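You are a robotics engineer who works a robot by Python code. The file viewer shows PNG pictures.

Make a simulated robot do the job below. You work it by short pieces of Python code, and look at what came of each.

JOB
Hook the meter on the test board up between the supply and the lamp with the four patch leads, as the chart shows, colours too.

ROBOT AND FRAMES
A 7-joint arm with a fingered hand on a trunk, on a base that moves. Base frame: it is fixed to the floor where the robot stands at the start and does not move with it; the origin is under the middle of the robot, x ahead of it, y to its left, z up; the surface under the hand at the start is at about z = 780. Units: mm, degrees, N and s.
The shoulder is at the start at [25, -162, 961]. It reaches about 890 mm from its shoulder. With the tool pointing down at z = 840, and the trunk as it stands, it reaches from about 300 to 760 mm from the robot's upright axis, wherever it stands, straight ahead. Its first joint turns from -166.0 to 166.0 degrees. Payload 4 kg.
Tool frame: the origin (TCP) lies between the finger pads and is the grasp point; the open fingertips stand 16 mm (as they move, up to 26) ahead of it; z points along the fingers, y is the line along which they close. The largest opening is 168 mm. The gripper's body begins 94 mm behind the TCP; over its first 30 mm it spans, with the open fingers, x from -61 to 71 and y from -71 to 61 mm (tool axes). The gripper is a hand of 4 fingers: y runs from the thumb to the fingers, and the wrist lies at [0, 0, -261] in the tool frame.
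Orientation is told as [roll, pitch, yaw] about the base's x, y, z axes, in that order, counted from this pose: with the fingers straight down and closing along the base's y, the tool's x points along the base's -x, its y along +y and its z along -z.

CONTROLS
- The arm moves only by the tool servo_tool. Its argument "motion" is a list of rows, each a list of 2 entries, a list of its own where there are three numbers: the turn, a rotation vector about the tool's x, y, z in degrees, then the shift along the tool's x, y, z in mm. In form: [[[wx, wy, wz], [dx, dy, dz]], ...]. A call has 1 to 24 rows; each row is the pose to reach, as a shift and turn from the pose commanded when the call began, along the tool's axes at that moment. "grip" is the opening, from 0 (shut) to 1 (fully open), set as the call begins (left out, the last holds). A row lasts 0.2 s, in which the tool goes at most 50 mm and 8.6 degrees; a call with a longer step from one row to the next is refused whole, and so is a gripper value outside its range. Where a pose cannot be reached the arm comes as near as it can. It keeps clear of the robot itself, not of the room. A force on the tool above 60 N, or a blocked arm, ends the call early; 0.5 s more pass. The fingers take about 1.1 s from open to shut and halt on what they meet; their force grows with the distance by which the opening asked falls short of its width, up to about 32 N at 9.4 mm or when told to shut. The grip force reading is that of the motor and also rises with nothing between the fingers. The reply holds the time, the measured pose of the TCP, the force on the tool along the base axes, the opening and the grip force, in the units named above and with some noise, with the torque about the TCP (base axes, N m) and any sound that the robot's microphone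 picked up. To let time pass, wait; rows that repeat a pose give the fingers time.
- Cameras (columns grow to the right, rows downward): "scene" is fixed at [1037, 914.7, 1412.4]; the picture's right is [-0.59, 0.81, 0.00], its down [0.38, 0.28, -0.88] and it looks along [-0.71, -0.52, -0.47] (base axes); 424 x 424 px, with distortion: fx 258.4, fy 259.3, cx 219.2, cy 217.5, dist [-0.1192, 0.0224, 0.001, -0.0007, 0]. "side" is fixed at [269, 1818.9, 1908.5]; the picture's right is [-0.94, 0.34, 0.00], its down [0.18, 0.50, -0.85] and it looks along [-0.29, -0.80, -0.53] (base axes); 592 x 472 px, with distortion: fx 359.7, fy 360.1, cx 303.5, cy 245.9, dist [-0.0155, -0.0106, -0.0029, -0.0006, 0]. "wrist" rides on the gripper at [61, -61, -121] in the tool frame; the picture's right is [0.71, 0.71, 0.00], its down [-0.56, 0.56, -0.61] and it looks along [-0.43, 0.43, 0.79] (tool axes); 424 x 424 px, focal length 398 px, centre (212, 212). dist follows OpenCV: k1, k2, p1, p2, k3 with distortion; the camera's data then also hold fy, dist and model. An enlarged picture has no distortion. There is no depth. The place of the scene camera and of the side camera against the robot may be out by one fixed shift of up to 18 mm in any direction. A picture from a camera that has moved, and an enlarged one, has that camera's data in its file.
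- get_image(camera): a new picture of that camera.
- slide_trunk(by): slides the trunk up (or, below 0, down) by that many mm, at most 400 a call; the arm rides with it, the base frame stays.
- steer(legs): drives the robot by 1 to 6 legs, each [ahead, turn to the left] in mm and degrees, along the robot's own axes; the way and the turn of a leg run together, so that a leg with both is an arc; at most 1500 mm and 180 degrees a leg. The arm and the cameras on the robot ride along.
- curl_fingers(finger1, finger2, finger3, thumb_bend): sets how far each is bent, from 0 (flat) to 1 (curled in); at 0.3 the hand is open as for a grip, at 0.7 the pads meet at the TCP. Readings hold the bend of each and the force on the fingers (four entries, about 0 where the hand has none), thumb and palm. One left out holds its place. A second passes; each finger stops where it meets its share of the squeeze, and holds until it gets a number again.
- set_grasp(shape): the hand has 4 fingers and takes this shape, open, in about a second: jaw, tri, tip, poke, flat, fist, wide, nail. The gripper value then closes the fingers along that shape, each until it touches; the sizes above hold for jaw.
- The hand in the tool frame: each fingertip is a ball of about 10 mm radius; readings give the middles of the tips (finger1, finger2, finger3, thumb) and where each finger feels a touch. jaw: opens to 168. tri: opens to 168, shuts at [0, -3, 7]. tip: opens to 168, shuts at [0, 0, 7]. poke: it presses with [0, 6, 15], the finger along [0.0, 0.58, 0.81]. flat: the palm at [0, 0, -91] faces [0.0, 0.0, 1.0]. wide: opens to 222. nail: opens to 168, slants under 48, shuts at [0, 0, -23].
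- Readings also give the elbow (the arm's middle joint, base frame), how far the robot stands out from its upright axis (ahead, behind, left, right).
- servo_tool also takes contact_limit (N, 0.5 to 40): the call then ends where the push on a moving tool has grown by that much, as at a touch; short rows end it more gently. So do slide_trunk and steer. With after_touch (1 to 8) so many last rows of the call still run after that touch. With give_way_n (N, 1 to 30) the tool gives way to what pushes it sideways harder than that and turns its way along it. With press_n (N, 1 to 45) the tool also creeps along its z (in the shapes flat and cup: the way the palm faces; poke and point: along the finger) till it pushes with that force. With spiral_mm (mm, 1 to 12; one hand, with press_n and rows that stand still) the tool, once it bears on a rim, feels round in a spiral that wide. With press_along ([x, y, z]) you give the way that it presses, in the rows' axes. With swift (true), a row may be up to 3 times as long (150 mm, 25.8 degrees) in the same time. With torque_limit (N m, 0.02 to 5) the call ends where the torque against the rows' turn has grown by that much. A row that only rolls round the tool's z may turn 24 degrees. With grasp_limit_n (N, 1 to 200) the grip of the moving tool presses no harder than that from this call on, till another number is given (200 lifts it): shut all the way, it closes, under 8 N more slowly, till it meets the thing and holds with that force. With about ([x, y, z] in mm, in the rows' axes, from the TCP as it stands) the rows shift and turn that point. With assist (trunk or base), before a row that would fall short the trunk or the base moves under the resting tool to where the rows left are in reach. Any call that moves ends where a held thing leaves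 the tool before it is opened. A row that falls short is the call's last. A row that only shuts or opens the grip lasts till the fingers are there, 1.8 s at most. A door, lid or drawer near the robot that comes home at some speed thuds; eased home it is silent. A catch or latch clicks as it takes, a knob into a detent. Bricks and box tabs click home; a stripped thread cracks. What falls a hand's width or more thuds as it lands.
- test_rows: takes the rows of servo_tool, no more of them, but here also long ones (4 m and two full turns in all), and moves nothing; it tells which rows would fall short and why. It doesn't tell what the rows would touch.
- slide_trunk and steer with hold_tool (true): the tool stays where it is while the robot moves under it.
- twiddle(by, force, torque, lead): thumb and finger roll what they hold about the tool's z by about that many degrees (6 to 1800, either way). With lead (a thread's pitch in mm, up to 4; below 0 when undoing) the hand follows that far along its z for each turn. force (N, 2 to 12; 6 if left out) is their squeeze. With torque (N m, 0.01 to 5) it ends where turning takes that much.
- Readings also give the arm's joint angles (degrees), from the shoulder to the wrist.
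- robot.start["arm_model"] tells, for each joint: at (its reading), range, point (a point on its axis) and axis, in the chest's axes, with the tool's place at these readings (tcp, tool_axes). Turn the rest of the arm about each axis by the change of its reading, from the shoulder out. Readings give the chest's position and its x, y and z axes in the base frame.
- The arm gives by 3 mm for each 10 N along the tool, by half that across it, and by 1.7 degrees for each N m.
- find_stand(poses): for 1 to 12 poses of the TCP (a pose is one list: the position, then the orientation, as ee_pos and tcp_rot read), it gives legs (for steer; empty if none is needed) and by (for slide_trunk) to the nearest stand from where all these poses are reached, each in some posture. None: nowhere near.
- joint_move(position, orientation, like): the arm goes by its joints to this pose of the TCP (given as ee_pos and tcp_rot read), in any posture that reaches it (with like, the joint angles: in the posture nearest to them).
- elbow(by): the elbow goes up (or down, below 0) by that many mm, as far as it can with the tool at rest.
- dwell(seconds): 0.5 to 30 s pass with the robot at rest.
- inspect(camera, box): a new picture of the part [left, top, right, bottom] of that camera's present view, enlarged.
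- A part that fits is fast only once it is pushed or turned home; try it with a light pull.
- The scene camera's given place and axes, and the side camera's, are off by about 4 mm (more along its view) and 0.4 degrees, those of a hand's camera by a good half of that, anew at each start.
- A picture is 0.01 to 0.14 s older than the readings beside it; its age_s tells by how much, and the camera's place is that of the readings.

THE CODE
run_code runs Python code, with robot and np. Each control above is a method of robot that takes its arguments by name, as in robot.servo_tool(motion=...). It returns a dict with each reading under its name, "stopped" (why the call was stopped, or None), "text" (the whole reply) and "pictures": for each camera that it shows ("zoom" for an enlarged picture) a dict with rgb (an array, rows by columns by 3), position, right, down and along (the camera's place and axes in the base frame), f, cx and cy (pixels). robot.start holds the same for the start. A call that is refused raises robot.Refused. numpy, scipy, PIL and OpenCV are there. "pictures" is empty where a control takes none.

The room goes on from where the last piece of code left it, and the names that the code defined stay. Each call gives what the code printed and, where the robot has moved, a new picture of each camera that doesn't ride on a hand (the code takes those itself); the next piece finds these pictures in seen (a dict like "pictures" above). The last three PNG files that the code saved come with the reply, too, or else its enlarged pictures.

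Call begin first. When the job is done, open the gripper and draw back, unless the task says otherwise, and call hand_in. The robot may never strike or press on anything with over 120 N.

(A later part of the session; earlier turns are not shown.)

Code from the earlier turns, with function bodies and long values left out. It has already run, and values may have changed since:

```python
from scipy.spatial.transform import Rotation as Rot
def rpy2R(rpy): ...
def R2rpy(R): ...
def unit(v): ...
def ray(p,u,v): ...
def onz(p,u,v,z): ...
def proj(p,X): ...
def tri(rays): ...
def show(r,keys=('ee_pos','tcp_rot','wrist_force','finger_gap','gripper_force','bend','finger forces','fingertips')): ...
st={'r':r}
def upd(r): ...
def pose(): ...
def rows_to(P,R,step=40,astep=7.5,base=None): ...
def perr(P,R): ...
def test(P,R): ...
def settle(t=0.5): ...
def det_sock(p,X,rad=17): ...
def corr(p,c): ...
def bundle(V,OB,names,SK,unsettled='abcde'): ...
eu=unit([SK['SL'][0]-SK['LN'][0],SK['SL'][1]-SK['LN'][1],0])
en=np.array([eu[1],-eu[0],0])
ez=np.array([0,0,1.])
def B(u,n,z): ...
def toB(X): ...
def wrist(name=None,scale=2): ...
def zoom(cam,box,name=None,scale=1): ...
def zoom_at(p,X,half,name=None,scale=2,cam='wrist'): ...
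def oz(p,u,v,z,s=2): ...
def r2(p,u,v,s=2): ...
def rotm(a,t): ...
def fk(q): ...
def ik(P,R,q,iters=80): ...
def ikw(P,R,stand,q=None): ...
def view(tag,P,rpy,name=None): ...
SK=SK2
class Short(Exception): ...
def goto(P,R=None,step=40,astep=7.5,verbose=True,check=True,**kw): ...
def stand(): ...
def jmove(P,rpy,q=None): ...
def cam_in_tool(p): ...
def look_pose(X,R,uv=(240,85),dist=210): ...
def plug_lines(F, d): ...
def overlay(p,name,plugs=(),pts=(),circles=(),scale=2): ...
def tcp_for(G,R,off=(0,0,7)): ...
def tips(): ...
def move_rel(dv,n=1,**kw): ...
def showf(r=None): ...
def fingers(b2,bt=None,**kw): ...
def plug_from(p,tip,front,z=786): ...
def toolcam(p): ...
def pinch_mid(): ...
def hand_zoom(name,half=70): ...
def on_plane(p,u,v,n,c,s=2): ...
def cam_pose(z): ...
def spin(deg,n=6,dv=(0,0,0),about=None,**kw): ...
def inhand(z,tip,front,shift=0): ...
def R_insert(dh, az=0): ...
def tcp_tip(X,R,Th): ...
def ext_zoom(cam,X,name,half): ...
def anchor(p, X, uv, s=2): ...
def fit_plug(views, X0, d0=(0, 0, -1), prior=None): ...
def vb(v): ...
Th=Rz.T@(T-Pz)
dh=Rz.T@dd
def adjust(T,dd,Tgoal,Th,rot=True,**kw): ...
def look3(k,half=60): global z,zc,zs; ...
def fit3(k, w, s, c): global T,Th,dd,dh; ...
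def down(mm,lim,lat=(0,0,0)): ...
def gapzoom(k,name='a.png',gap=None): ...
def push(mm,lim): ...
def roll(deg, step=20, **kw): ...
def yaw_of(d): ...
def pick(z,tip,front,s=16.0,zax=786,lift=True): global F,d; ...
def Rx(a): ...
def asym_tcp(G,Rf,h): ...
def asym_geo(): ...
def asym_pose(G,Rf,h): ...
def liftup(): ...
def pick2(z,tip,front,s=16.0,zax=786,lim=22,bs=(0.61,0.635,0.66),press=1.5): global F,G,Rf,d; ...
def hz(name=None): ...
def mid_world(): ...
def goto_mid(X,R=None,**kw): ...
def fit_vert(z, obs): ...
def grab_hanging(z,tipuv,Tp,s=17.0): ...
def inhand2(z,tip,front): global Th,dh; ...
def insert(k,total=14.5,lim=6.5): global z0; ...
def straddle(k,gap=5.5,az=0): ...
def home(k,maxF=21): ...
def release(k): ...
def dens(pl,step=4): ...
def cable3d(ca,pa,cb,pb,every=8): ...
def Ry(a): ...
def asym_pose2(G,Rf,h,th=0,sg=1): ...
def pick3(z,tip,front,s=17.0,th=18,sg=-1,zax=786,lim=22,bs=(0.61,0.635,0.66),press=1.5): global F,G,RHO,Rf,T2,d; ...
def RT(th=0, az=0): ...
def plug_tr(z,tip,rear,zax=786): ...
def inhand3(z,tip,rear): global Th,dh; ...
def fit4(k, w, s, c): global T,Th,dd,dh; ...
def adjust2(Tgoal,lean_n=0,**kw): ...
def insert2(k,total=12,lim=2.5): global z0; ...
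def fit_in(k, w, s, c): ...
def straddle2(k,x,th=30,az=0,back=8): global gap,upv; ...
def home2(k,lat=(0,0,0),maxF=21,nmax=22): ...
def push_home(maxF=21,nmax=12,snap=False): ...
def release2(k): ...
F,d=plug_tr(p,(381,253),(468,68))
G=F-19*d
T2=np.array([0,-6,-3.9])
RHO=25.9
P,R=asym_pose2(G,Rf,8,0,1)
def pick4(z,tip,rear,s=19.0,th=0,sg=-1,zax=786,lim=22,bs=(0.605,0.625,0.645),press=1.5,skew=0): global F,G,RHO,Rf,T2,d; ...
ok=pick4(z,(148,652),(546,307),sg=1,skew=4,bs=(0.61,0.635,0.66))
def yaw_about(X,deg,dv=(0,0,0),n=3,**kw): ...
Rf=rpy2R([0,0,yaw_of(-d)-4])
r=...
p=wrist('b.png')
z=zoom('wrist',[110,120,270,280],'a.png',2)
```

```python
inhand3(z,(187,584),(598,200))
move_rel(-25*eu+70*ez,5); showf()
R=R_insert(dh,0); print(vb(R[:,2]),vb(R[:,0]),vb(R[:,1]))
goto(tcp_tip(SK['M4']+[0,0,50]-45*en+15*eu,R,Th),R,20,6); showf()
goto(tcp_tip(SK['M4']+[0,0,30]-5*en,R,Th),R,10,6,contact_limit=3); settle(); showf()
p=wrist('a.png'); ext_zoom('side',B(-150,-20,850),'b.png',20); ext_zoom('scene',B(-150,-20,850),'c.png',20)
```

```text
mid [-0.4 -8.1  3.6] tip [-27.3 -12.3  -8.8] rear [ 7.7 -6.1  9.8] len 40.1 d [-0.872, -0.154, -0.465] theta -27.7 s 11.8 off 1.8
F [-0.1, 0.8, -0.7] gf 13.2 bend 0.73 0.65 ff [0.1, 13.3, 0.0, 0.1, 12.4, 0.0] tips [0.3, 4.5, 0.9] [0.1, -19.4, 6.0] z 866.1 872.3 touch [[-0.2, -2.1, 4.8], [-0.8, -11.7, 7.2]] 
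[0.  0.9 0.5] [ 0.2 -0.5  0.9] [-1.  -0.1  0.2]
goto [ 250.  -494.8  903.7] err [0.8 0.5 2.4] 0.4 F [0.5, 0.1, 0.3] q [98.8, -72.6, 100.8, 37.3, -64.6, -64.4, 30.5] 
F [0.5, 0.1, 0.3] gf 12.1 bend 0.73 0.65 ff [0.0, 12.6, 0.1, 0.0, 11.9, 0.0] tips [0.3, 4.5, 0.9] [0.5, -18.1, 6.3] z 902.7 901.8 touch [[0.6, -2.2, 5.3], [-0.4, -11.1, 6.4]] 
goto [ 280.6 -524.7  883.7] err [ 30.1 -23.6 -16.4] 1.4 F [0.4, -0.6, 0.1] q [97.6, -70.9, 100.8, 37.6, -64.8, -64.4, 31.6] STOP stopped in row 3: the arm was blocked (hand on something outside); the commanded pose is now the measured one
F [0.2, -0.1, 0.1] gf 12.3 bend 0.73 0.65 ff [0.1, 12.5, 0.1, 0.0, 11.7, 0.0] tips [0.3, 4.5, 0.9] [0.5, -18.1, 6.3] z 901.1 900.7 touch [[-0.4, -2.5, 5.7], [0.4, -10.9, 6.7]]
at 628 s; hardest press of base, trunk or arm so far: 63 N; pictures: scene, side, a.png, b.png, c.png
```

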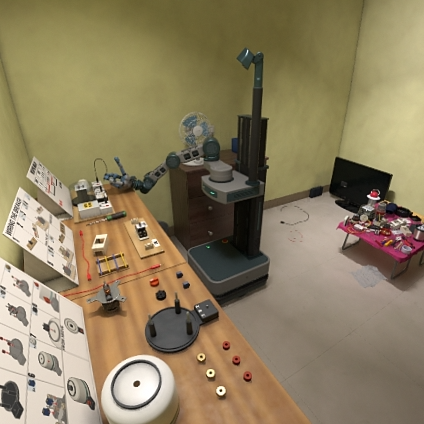

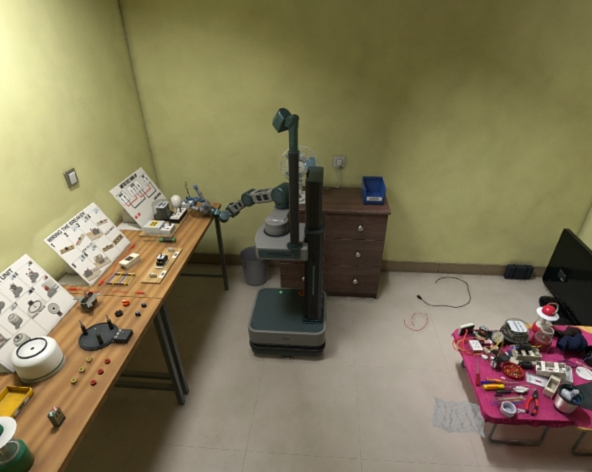

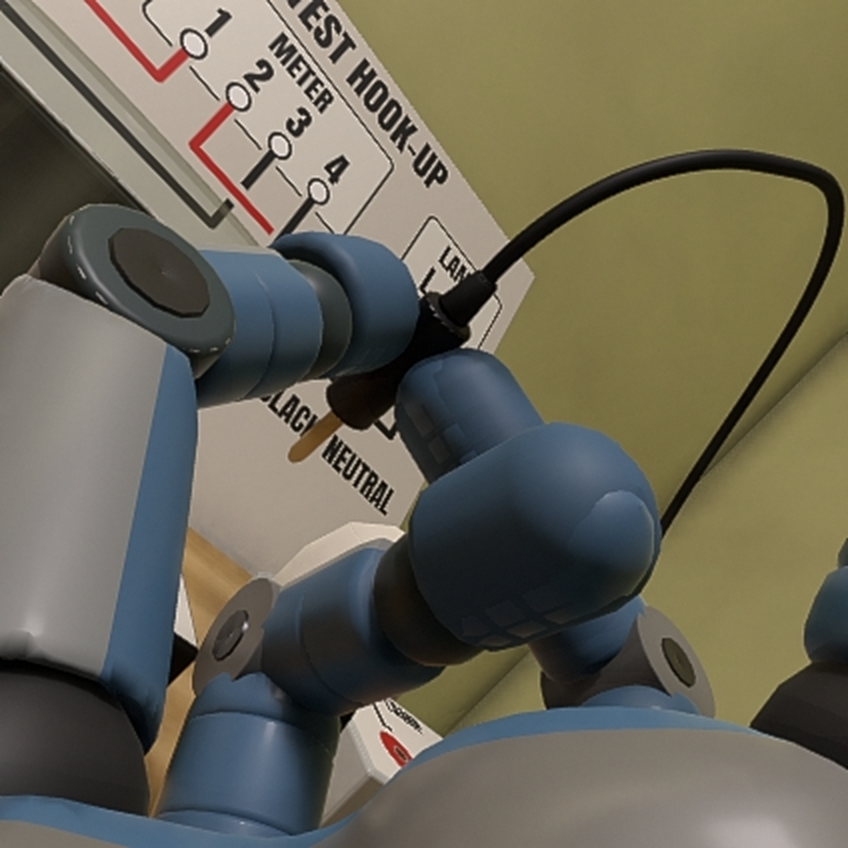

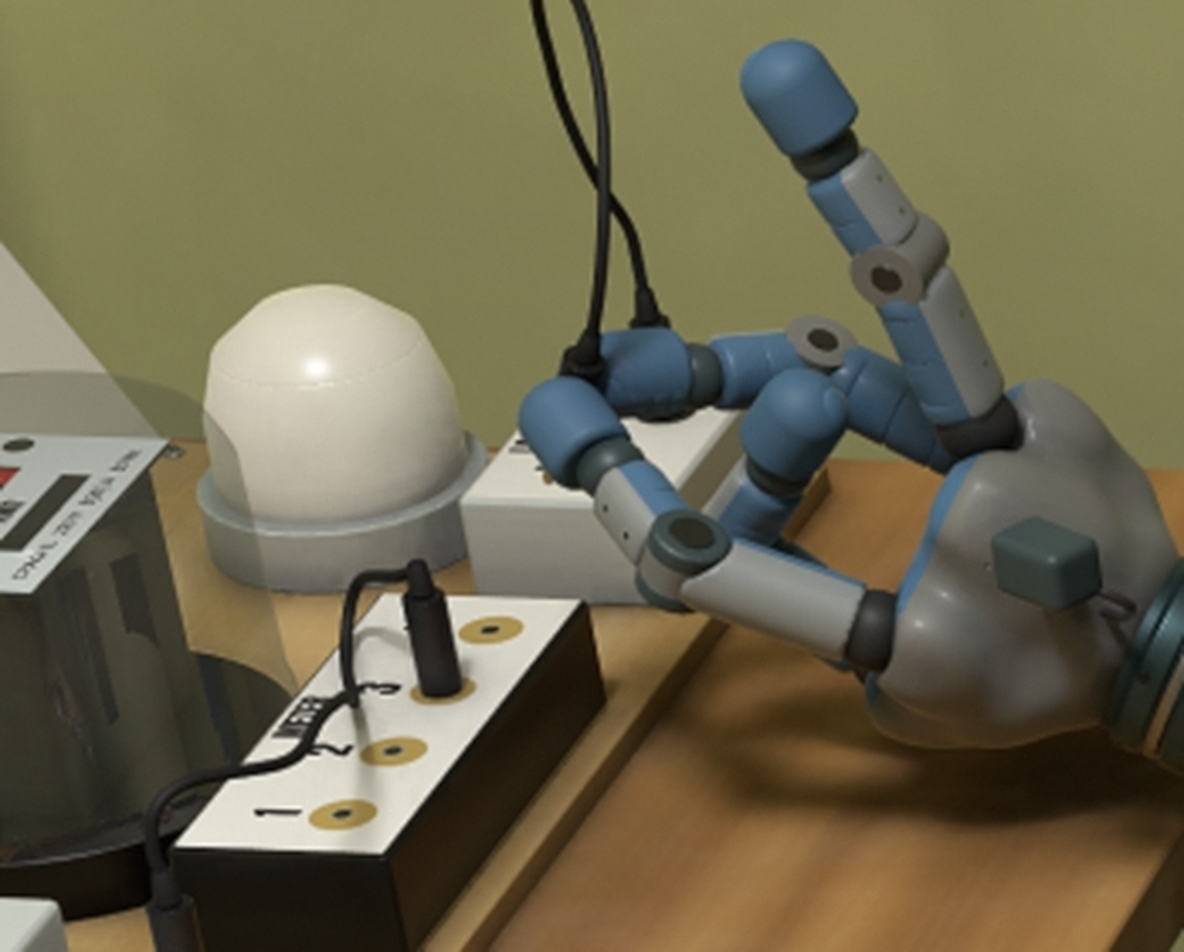

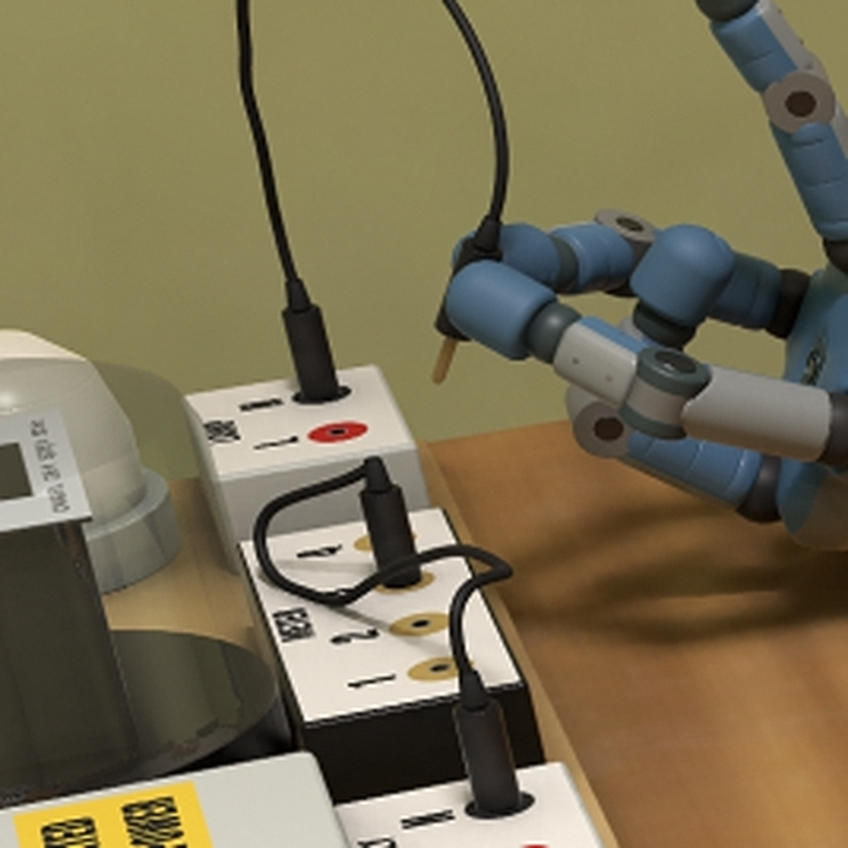

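```python
print(st['r']['text'])
r=move_rel(-6*en+25*ez,3); print(r['stopped'],r['wrist_force'])
dh=np.array([-1.0,0,0]); Th=np.array([-37.0,-8,6])
R=RT(4)
goto(tcp_tip(SK['M4']+[0,0,60]-35*en,R,Th),R,15,5); settle(); showf()
print('wrist z',(pose()[0]+pose()[1]@[0,0,-261])[2])
p=wrist('a.png'); ext_zoom('side',B(-150,-60,850),'b.png',36); ext_zoom('scene',B(-150,-60,850),'c.png',40)
```

```text
clock: 627.9
ee_pos: [249.1, -501.1, 899.8]
tcp_rot: [163.9, 61.2, -42.0]
wrist_force: [0.2, -0.1, 0.1]
mean force: [0.11, 0.2, -0.23]
ft_torque: [0.0, -0.03, 0.04]
finger_gap: 112.0
gripper_force: 12.3
shape: fingers
bend: [0.05, 0.73, 1.0, 0.65]
finger forces: [0.1, 12.5, 0.1, 0.0, 11.7, 0.0]
fingertips: [[124.3, 0.2, -13.2], [0.3, 4.5, 0.9], [23.7, -0.4, -53.0], [0.5, -18.1, 6.3]]
touch: [-, [-0.4, -2.5, 5.7], -, [0.4, -10.9, 6.7]]
joint angles: [97.5, -70.8, 100.9, 37.4, -64.9, -64.4, 31.6]
elbow: [-135.9, -307.4, 937.9]
trunk travel left (down, up): [-507.0, 83.0]
robot x, y, heading: [-264.8, 51.0, -23.1]
stands out: [715.0, 255.0, 267.0, 414.0]
chest position: [-266.5, 50.0, 1023.1]
chest axes: [[0.9189, -0.3946, 0.0], [0.3946, 0.9189, 0.0001], [0.0, -0.0001, 1.0]]
hardest press of base, trunk or arm so far: 63 N
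stops so far: 1
None [-0.2, 0.6, 0.1]
goto [ 255.  -514.1  921.3] err [ 1.5 -0.4 -1.1] 0.3 F [0.1, 0.0, -0.4] q [92.4, -65.1, 54.3, 92.4, -39.6, -44.7, 57.8] 
F [0.8, 0.4, -0.8] gf 12.6 bend 0.73 0.65 ff [0.0, 12.4, 0.0, 0.0, 11.5, 0.1] tips [0.3, 4.5, 0.9] [0.5, -18.1, 6.3] z 922.6 922.5 touch [[-0.1, -2.4, 5.1], [0.4, -10.9, 6.7]] 
wrist z 941.0601224234914
at 632 s; hardest press of base, trunk or arm so far: 63 N; pictures: scene, side, a.png, b.png, c.png
```

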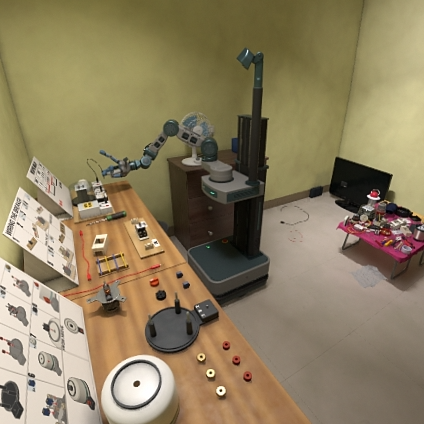

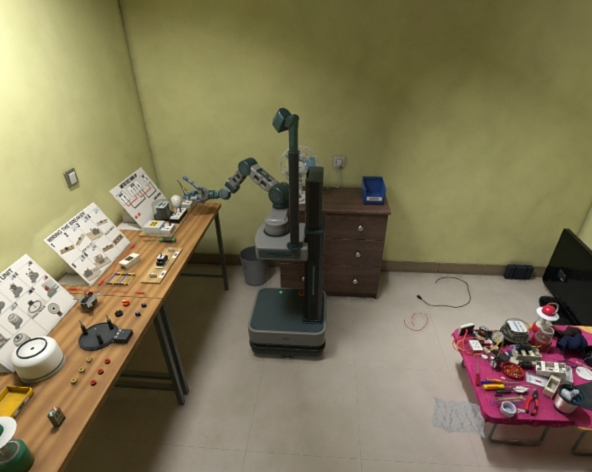

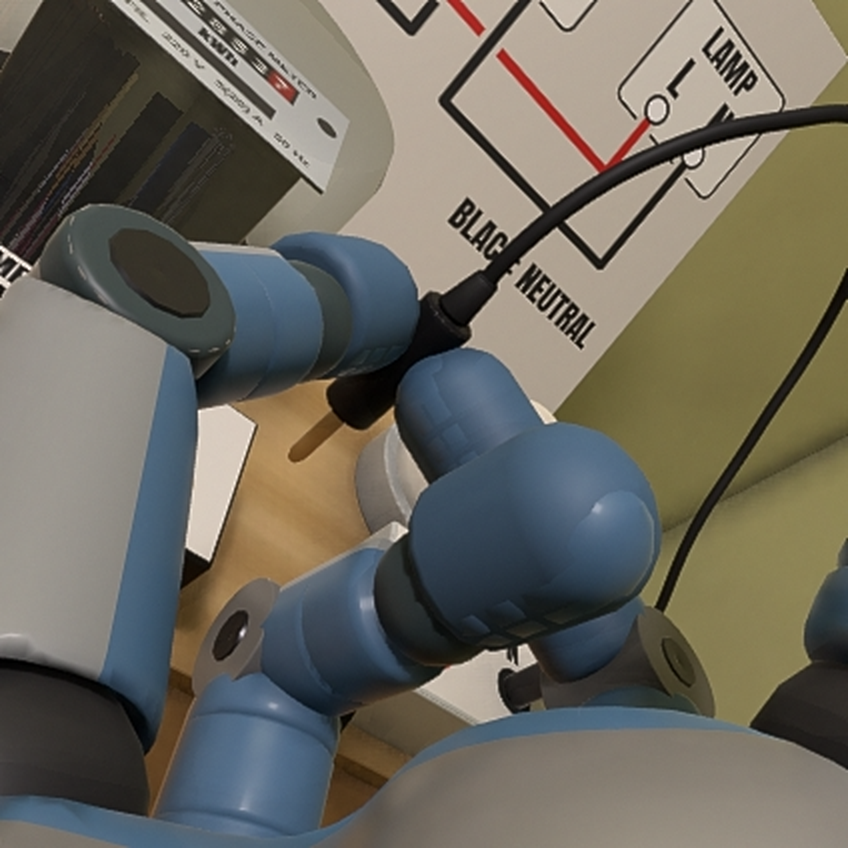

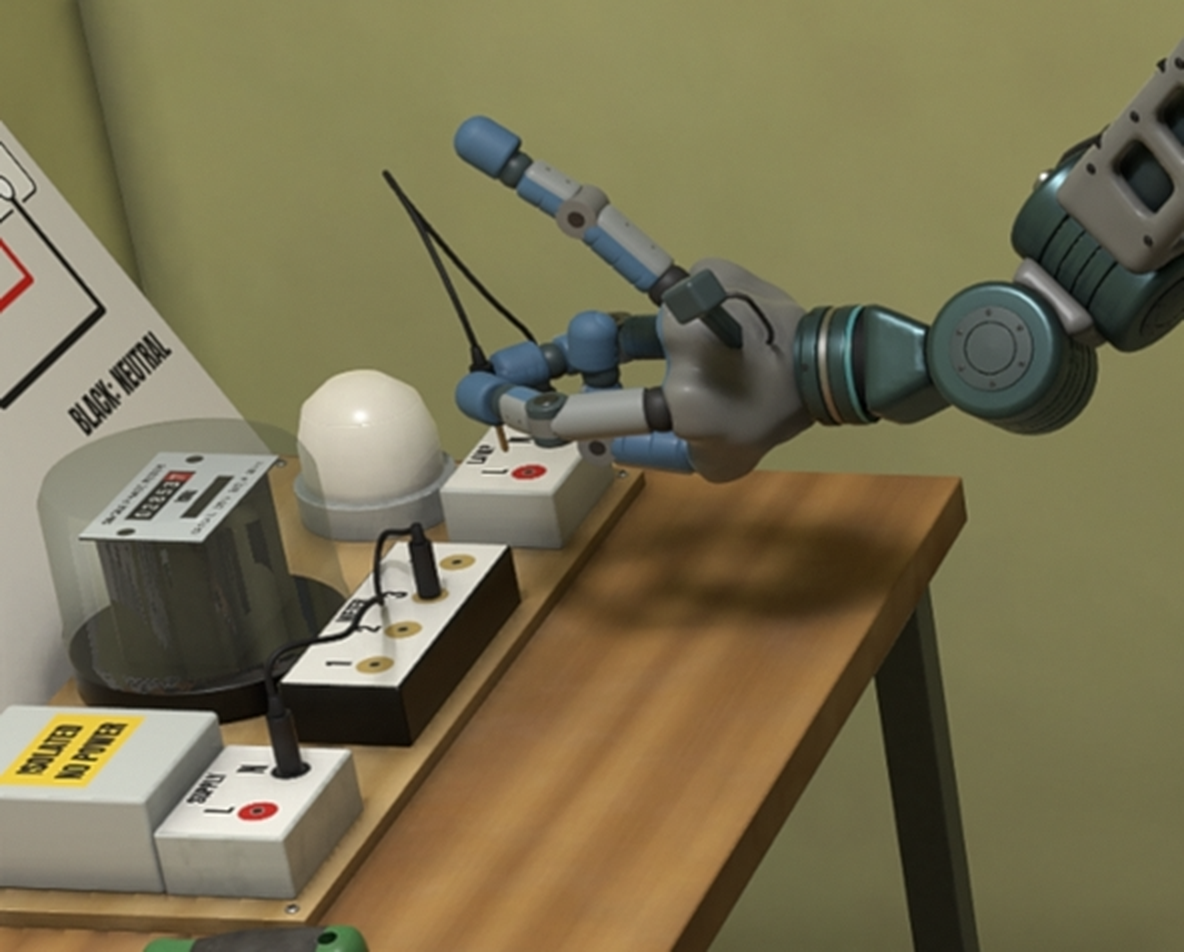

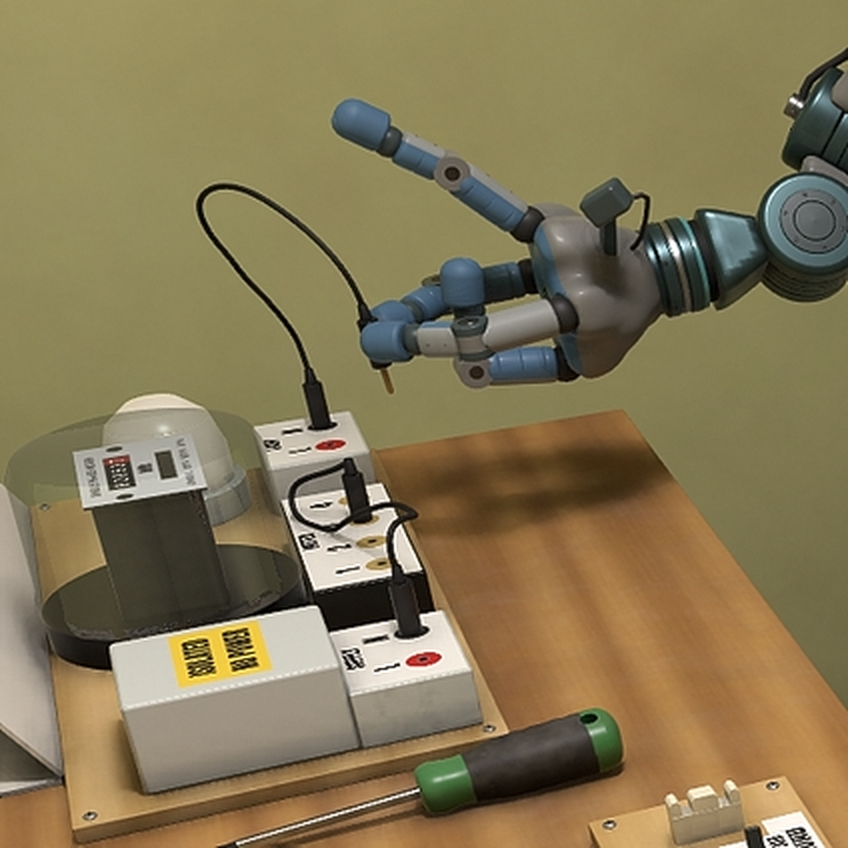

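```python
def clearance(P,R):
    # lowest margin of the hand's body and wrist over the table top (only what lies over the table)
    m=1e9
    for zt,rad in ((-60,58),(-94,62),(-124,62),(-160,40),(-200,38),(-261,58)):
        c=P+R@np.array([0,0,zt]); hz_=rad*np.sqrt(max(0,1-R[2,2]**2))
        if toB(c)[1]+rad>-203: m=min(m,c[2]-hz_-780)
    c=P+R@np.array([65,-65,-128])
    if toB(c)[1]+20>-203: m=min(m,c[2]-20-780)
    return m
if '_goto_nocheck' not in globals(): _goto_nocheck=goto
def goto(P,R=None,step=40,astep=7.5,verbose=True,check=True,minclear=4,**kw):
    P0,R0_=pose()
    if R is None: R=R0_
    w=Rot.from_matrix(R0_.T@R).as_rotvec()
    m=min(clearance(P0+(np.array(P)-P0)*t,R0_@Rot.from_rotvec(w*t).as_matrix()) for t in np.linspace(0.1,1,10))
    if m<minclear: raise Short('table clearance %.1f'%m)
    return _goto_nocheck(P,R,step,astep,verbose,check,**kw)
upd(robot.curl_fingers(finger1=0.0)); showf()
R=RT(4,12)
goto(tcp_tip(SK['M4']+[0,0,45]-8*en,R,Th),R,10,4); 
goto(tcp_tip(SK['M4']+[0,0,16],R,Th),R,6,4,contact_limit=3); settle(); showf(); print(clearance(*pose()))
look3('M4')
```

```text
F [-0.2, 0.5, 0.8] gf 10.6 bend 0.75 0.66 ff [0.0, 11.7, 0.0, 0.0, 9.6, 0.0] tips [-0.4, 1.0, -1.3] [-0.2, -19.0, 7.0] z 922.1 921.7 touch [[0.4, -2.7, 7.3], [0.4, -11.7, 8.1]] 
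goto [ 281.1 -526.2  906.3] err [-0.4  0.6  0.9] 0.4 F [-0.2, 0.6, -0.1] q [88.0, -54.5, 67.1, 71.3, -53.5, -28.8, 53.2] 
goto [ 288.4 -529.4  877.3] err [-0.3  0.3 -1.7] 0.4 F [-0.3, 0.0, 0.4] q [87.3, -54.2, 73.3, 65.5, -53.3, -29.5, 52.4] 
F [0.5, 0.3, -0.3] gf 0.2 bend 0.78 0.66 ff [0.1, 0.0, 0.0, 0.1, 0.1, 0.0] tips [-0.3, -7.7, -5.5] [-0.2, -19.0, 7.0] z 879.4 878.6 touch [] 
43.90512996506607
at 637 s; hardest press of base, trunk or arm so far: 63 N; pictures: scene, side, a.png, b.png, c.png
```

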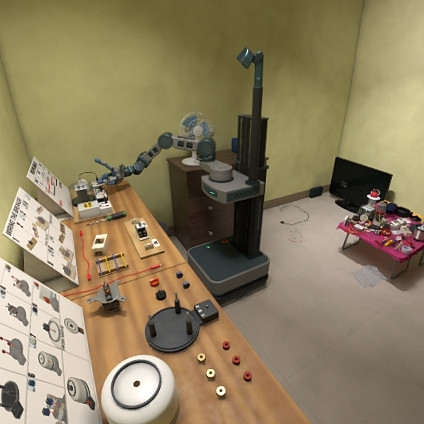

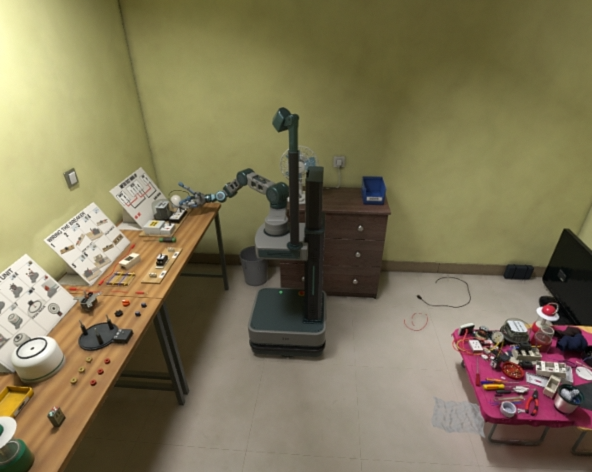

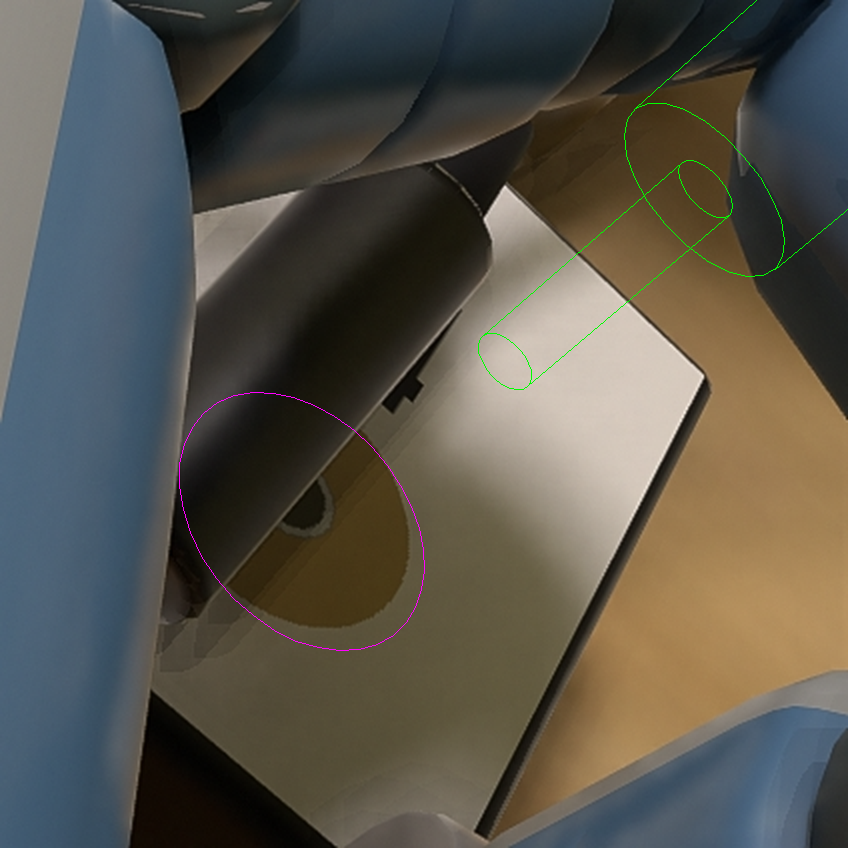

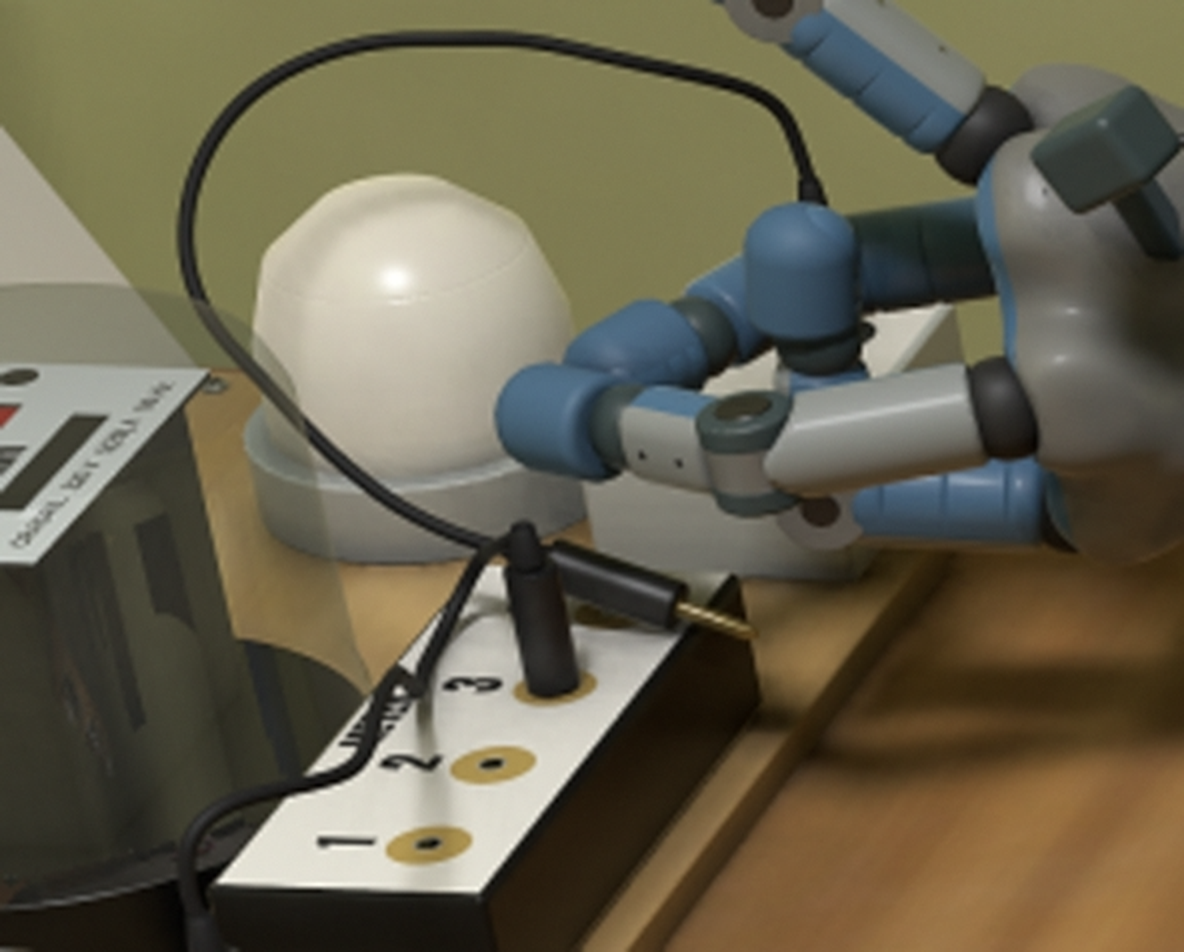

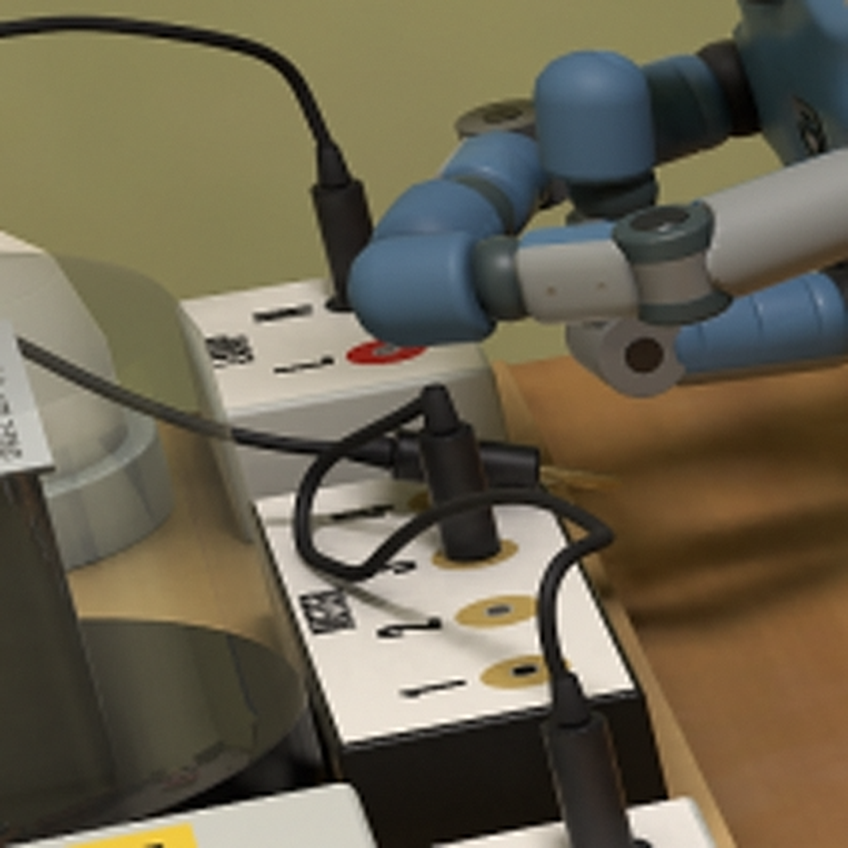

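```python
print(st['r']['text'][-200:])
settle(1.5); move_rel(-35*en+35*ez,4); fingers(0.64,0.64); settle(1.0)
p=wrist('a.png'); zs=ext_zoom('side',B(-130,0,840),'b.png',16); zc=ext_zoom('scene',B(-130,0,840),'c.png',16)
```

```text
67.0, 461.0]
chest position: [-265.6, 50.1, 1025.7]
chest axes: [[0.9189, -0.3945, 0.0], [0.3945, 0.9189, 0.0001], [0.0, -0.0001, 1.0]]
hardest press of base, trunk or arm so far: 63 N
stops so far: 1
F [0.0, 0.1, 0.8] gf 0.0 bend 0.65 0.64 ff [0.0, 0.0, 0.0, 0.0, 0.0, 0.1] tips [0.3, 20.6, 6.1] [-0.1, -22.1, 6.7] z 914.3 913.6 touch []
at 642 s; hardest press of base, trunk or arm so far: 63 N; pictures: scene, side, a.png, b.png, c.png
```

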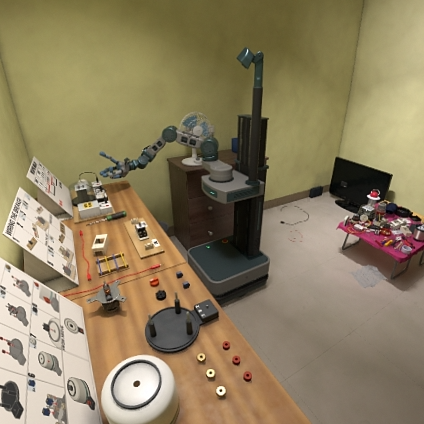

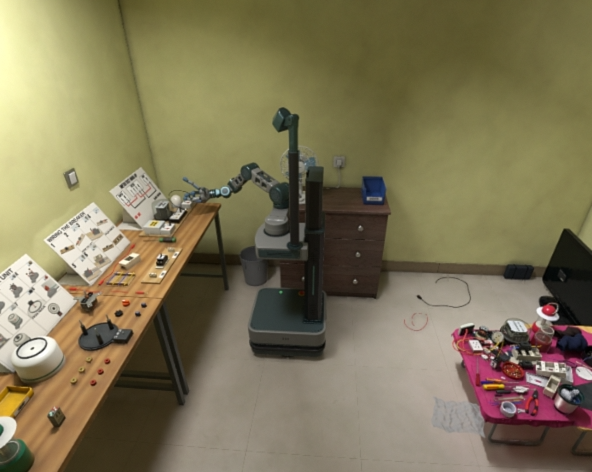

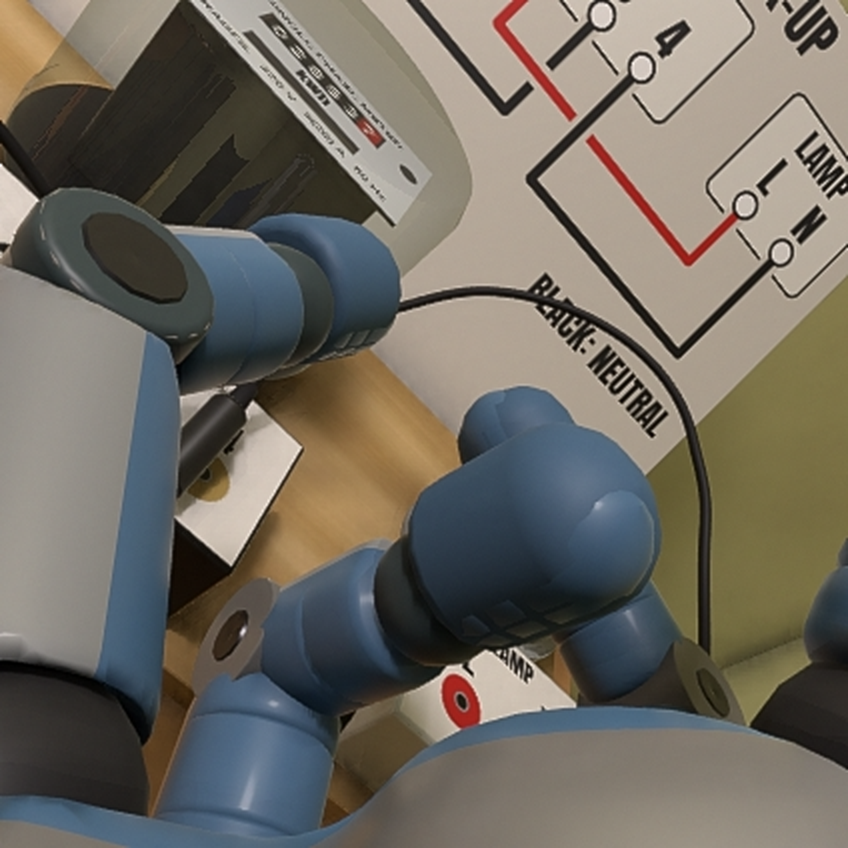

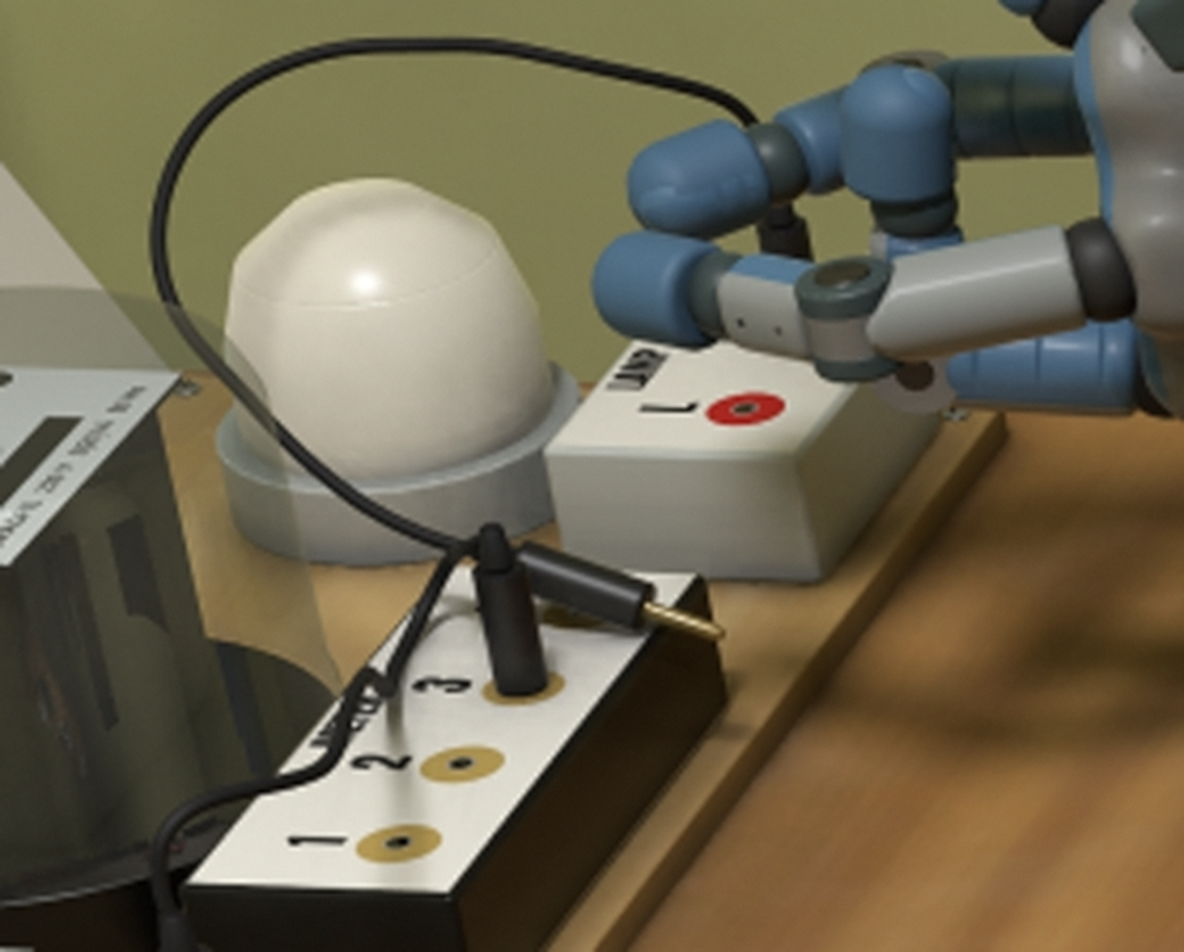

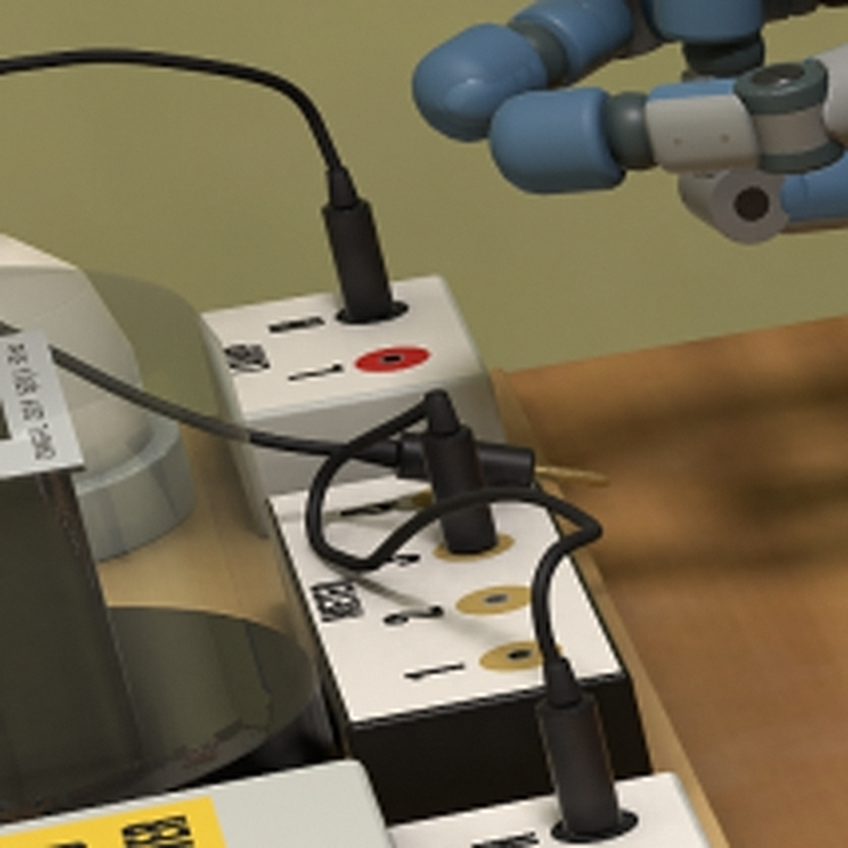

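```python
a_s=anchor(zs,SK['M2'],(461,763)); a_c=anchor(zc,SK['M2'],(496,599))
pts={}
for nm,ps,pc in (('tip',(722,634),(607,480)),('front',(643,606),(532,468)),('rear',(523,560),(402,456))):
    pts[nm],e=tri([r2(a_s,*ps),r2(a_c,*pc)]); print(nm,toB(pts[nm]),e)
d=unit(pts['tip']-pts['rear']); print(np.round(vb(d),2).tolist())
Xp=pts['tip']-6*d
az=np.degrees(np.arctan2(-d@eu,-d@en)); print('az',az)
R=RT(42,az)
goto(tcp_for(Xp-40*R[:,2]+[0,0,10],R),R,15,5); settle()
p=wrist(); z=zoom_at(p,Xp,100); overlay(z,'a.png',[(pts['front'],d)],pts=[Xp])
```

```text
tip [-105.   -35.3  823.8] [0.31490193870341554, 0.3149019387033781]
front [-103.4  -19.   830.9] [0.1829167669605675, 0.1829167669606081]
rear [-108.2    9.   838.5] [0.37428517953287177, 0.37428517953291124]
[0.07, -0.95, -0.31]
az -4.185678449701903
goto [ 238.6 -486.1  867.1] err [0.3 0.4 0.5] 0.1 F [-1.1, 0.2, -0.7] q [81.8, -64.3, 36.0, 97.3, -9.4, -0.5, 81.2]
at 644 s; hardest press of base, trunk or arm so far: 63 N; pictures: scene, side, a.png
```

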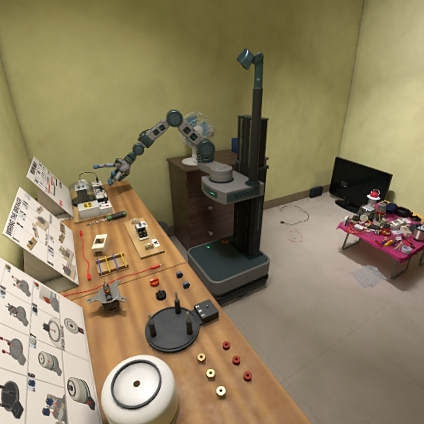

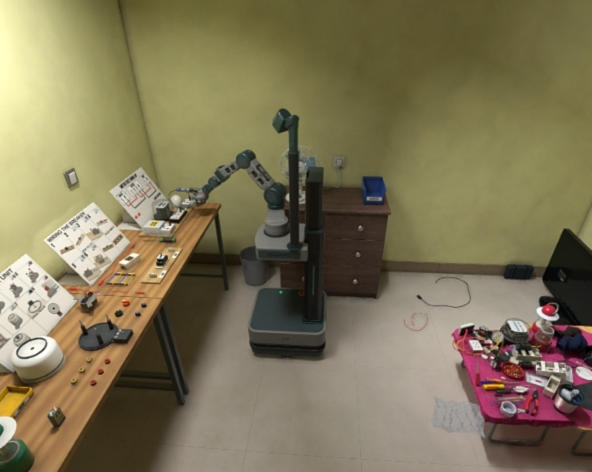

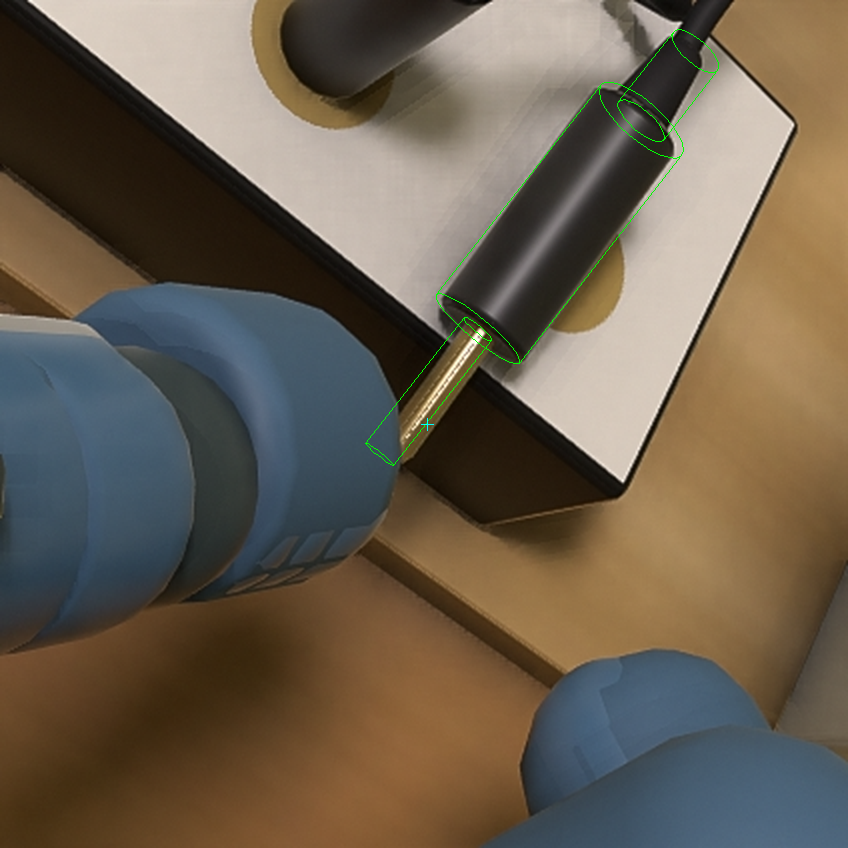

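```python
Xp=pts['tip']-4.5*d
R=RT(50,az); fingers(0.665,0.665)
goto(tcp_for(Xp-15*R[:,2],R),R,8,4,contact_limit=3)
goto(tcp_for(Xp,R),R,3,4,contact_limit=2.5,grasp_limit_n=12); settle(); showf(); print(vb(mid_world()-Xp))
hz('a.png')
fingers(0.695); fingers(0.715); settle(); showf()
move_rel([0,0,6],3); showf()
move_rel(-20*en+2*ez,5); showf()
hz('b.png'); ext_zoom('side',B(-110,-30,840),'c.png',16)
```

```text
F [0.3, 0.2, -0.2] gf 0.1 bend 0.66 0.66 ff [0.0, 0.1, 0.0, 0.0, 0.0, 0.1] tips [0.0, 18.0, 7.2] [-0.4, -17.7, 7.0] z 862.2 862.0 touch [] 
goto [ 255.7 -495.2  842. ] err [-1.2  0.   1. ] 0.3 F [0.2, -0.1, 0.8] q [74.8, -57.3, 41.0, 88.4, -8.6, 11.5, 81.8] 
goto [ 264.2 -499.7  830.5] err [ 1.  -0.9  0. ] 0.3 F [-1.4, 0.4, 0.0] q [73.5, -56.0, 43.2, 86.8, -8.5, 10.9, 81.7] 
F [-1.5, 0.5, 0.2] gf 0.9 bend 0.66 0.66 ff [0.1, 0.1, 0.0, 0.0, 1.3, 0.0] tips [0.0, 18.0, 7.2] [0.2, -16.9, 7.4] z 824.9 825.0 touch [[6.6, -17.2, 17.7]] 
[ 0.1 -1.1 -0.2]
F [-0.2, 0.7, -0.9] gf 0.0 bend 0.69 0.68 ff [0.1, 0.1, 0.0, 0.0, 0.0, 0.0] tips [0.4, 10.9, 6.0] [0.8, -12.3, 6.1] z 826.0 826.3 touch [] 
F [0.0, 0.5, 0.1] gf 0.1 bend 0.71 0.71 ff [0.0, 0.1, 0.0, 0.0, 0.0, 0.0] tips [0.2, 7.6, 4.6] [0.6, -7.4, 6.2] z 826.9 825.9 touch [] 
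F [-0.1, 0.6, -0.6] gf 0.0 bend 0.71 0.71 ff [0.0, 0.0, 0.0, 0.0, 0.0, 0.0] tips [0.2, 7.6, 4.6] [-0.3, -8.4, 6.0] z 826.9 825.5 touch [] 
F [0.1, -0.1, 0.1] gf 0.0 bend 0.71 0.71 ff [0.0, 0.0, 0.0, 0.1, 0.1, 0.0] tips [0.2, 7.6, 4.6] [-0.3, -8.4, 6.0] z 833.3 831.9 touch [] 
F [0.1, -0.3, -1.3] gf 0.0 bend 0.71 0.71 ff [0.1, 0.0, 0.1, 0.1, 0.1, 0.0] tips [0.2, 7.6, 4.6] [-0.3, -8.4, 6.0] z 835.5 834.1 touch []
at 654 s; hardest press of base, trunk or arm so far: 63 N; pictures: scene, side, a.png, b.png, c.png
```

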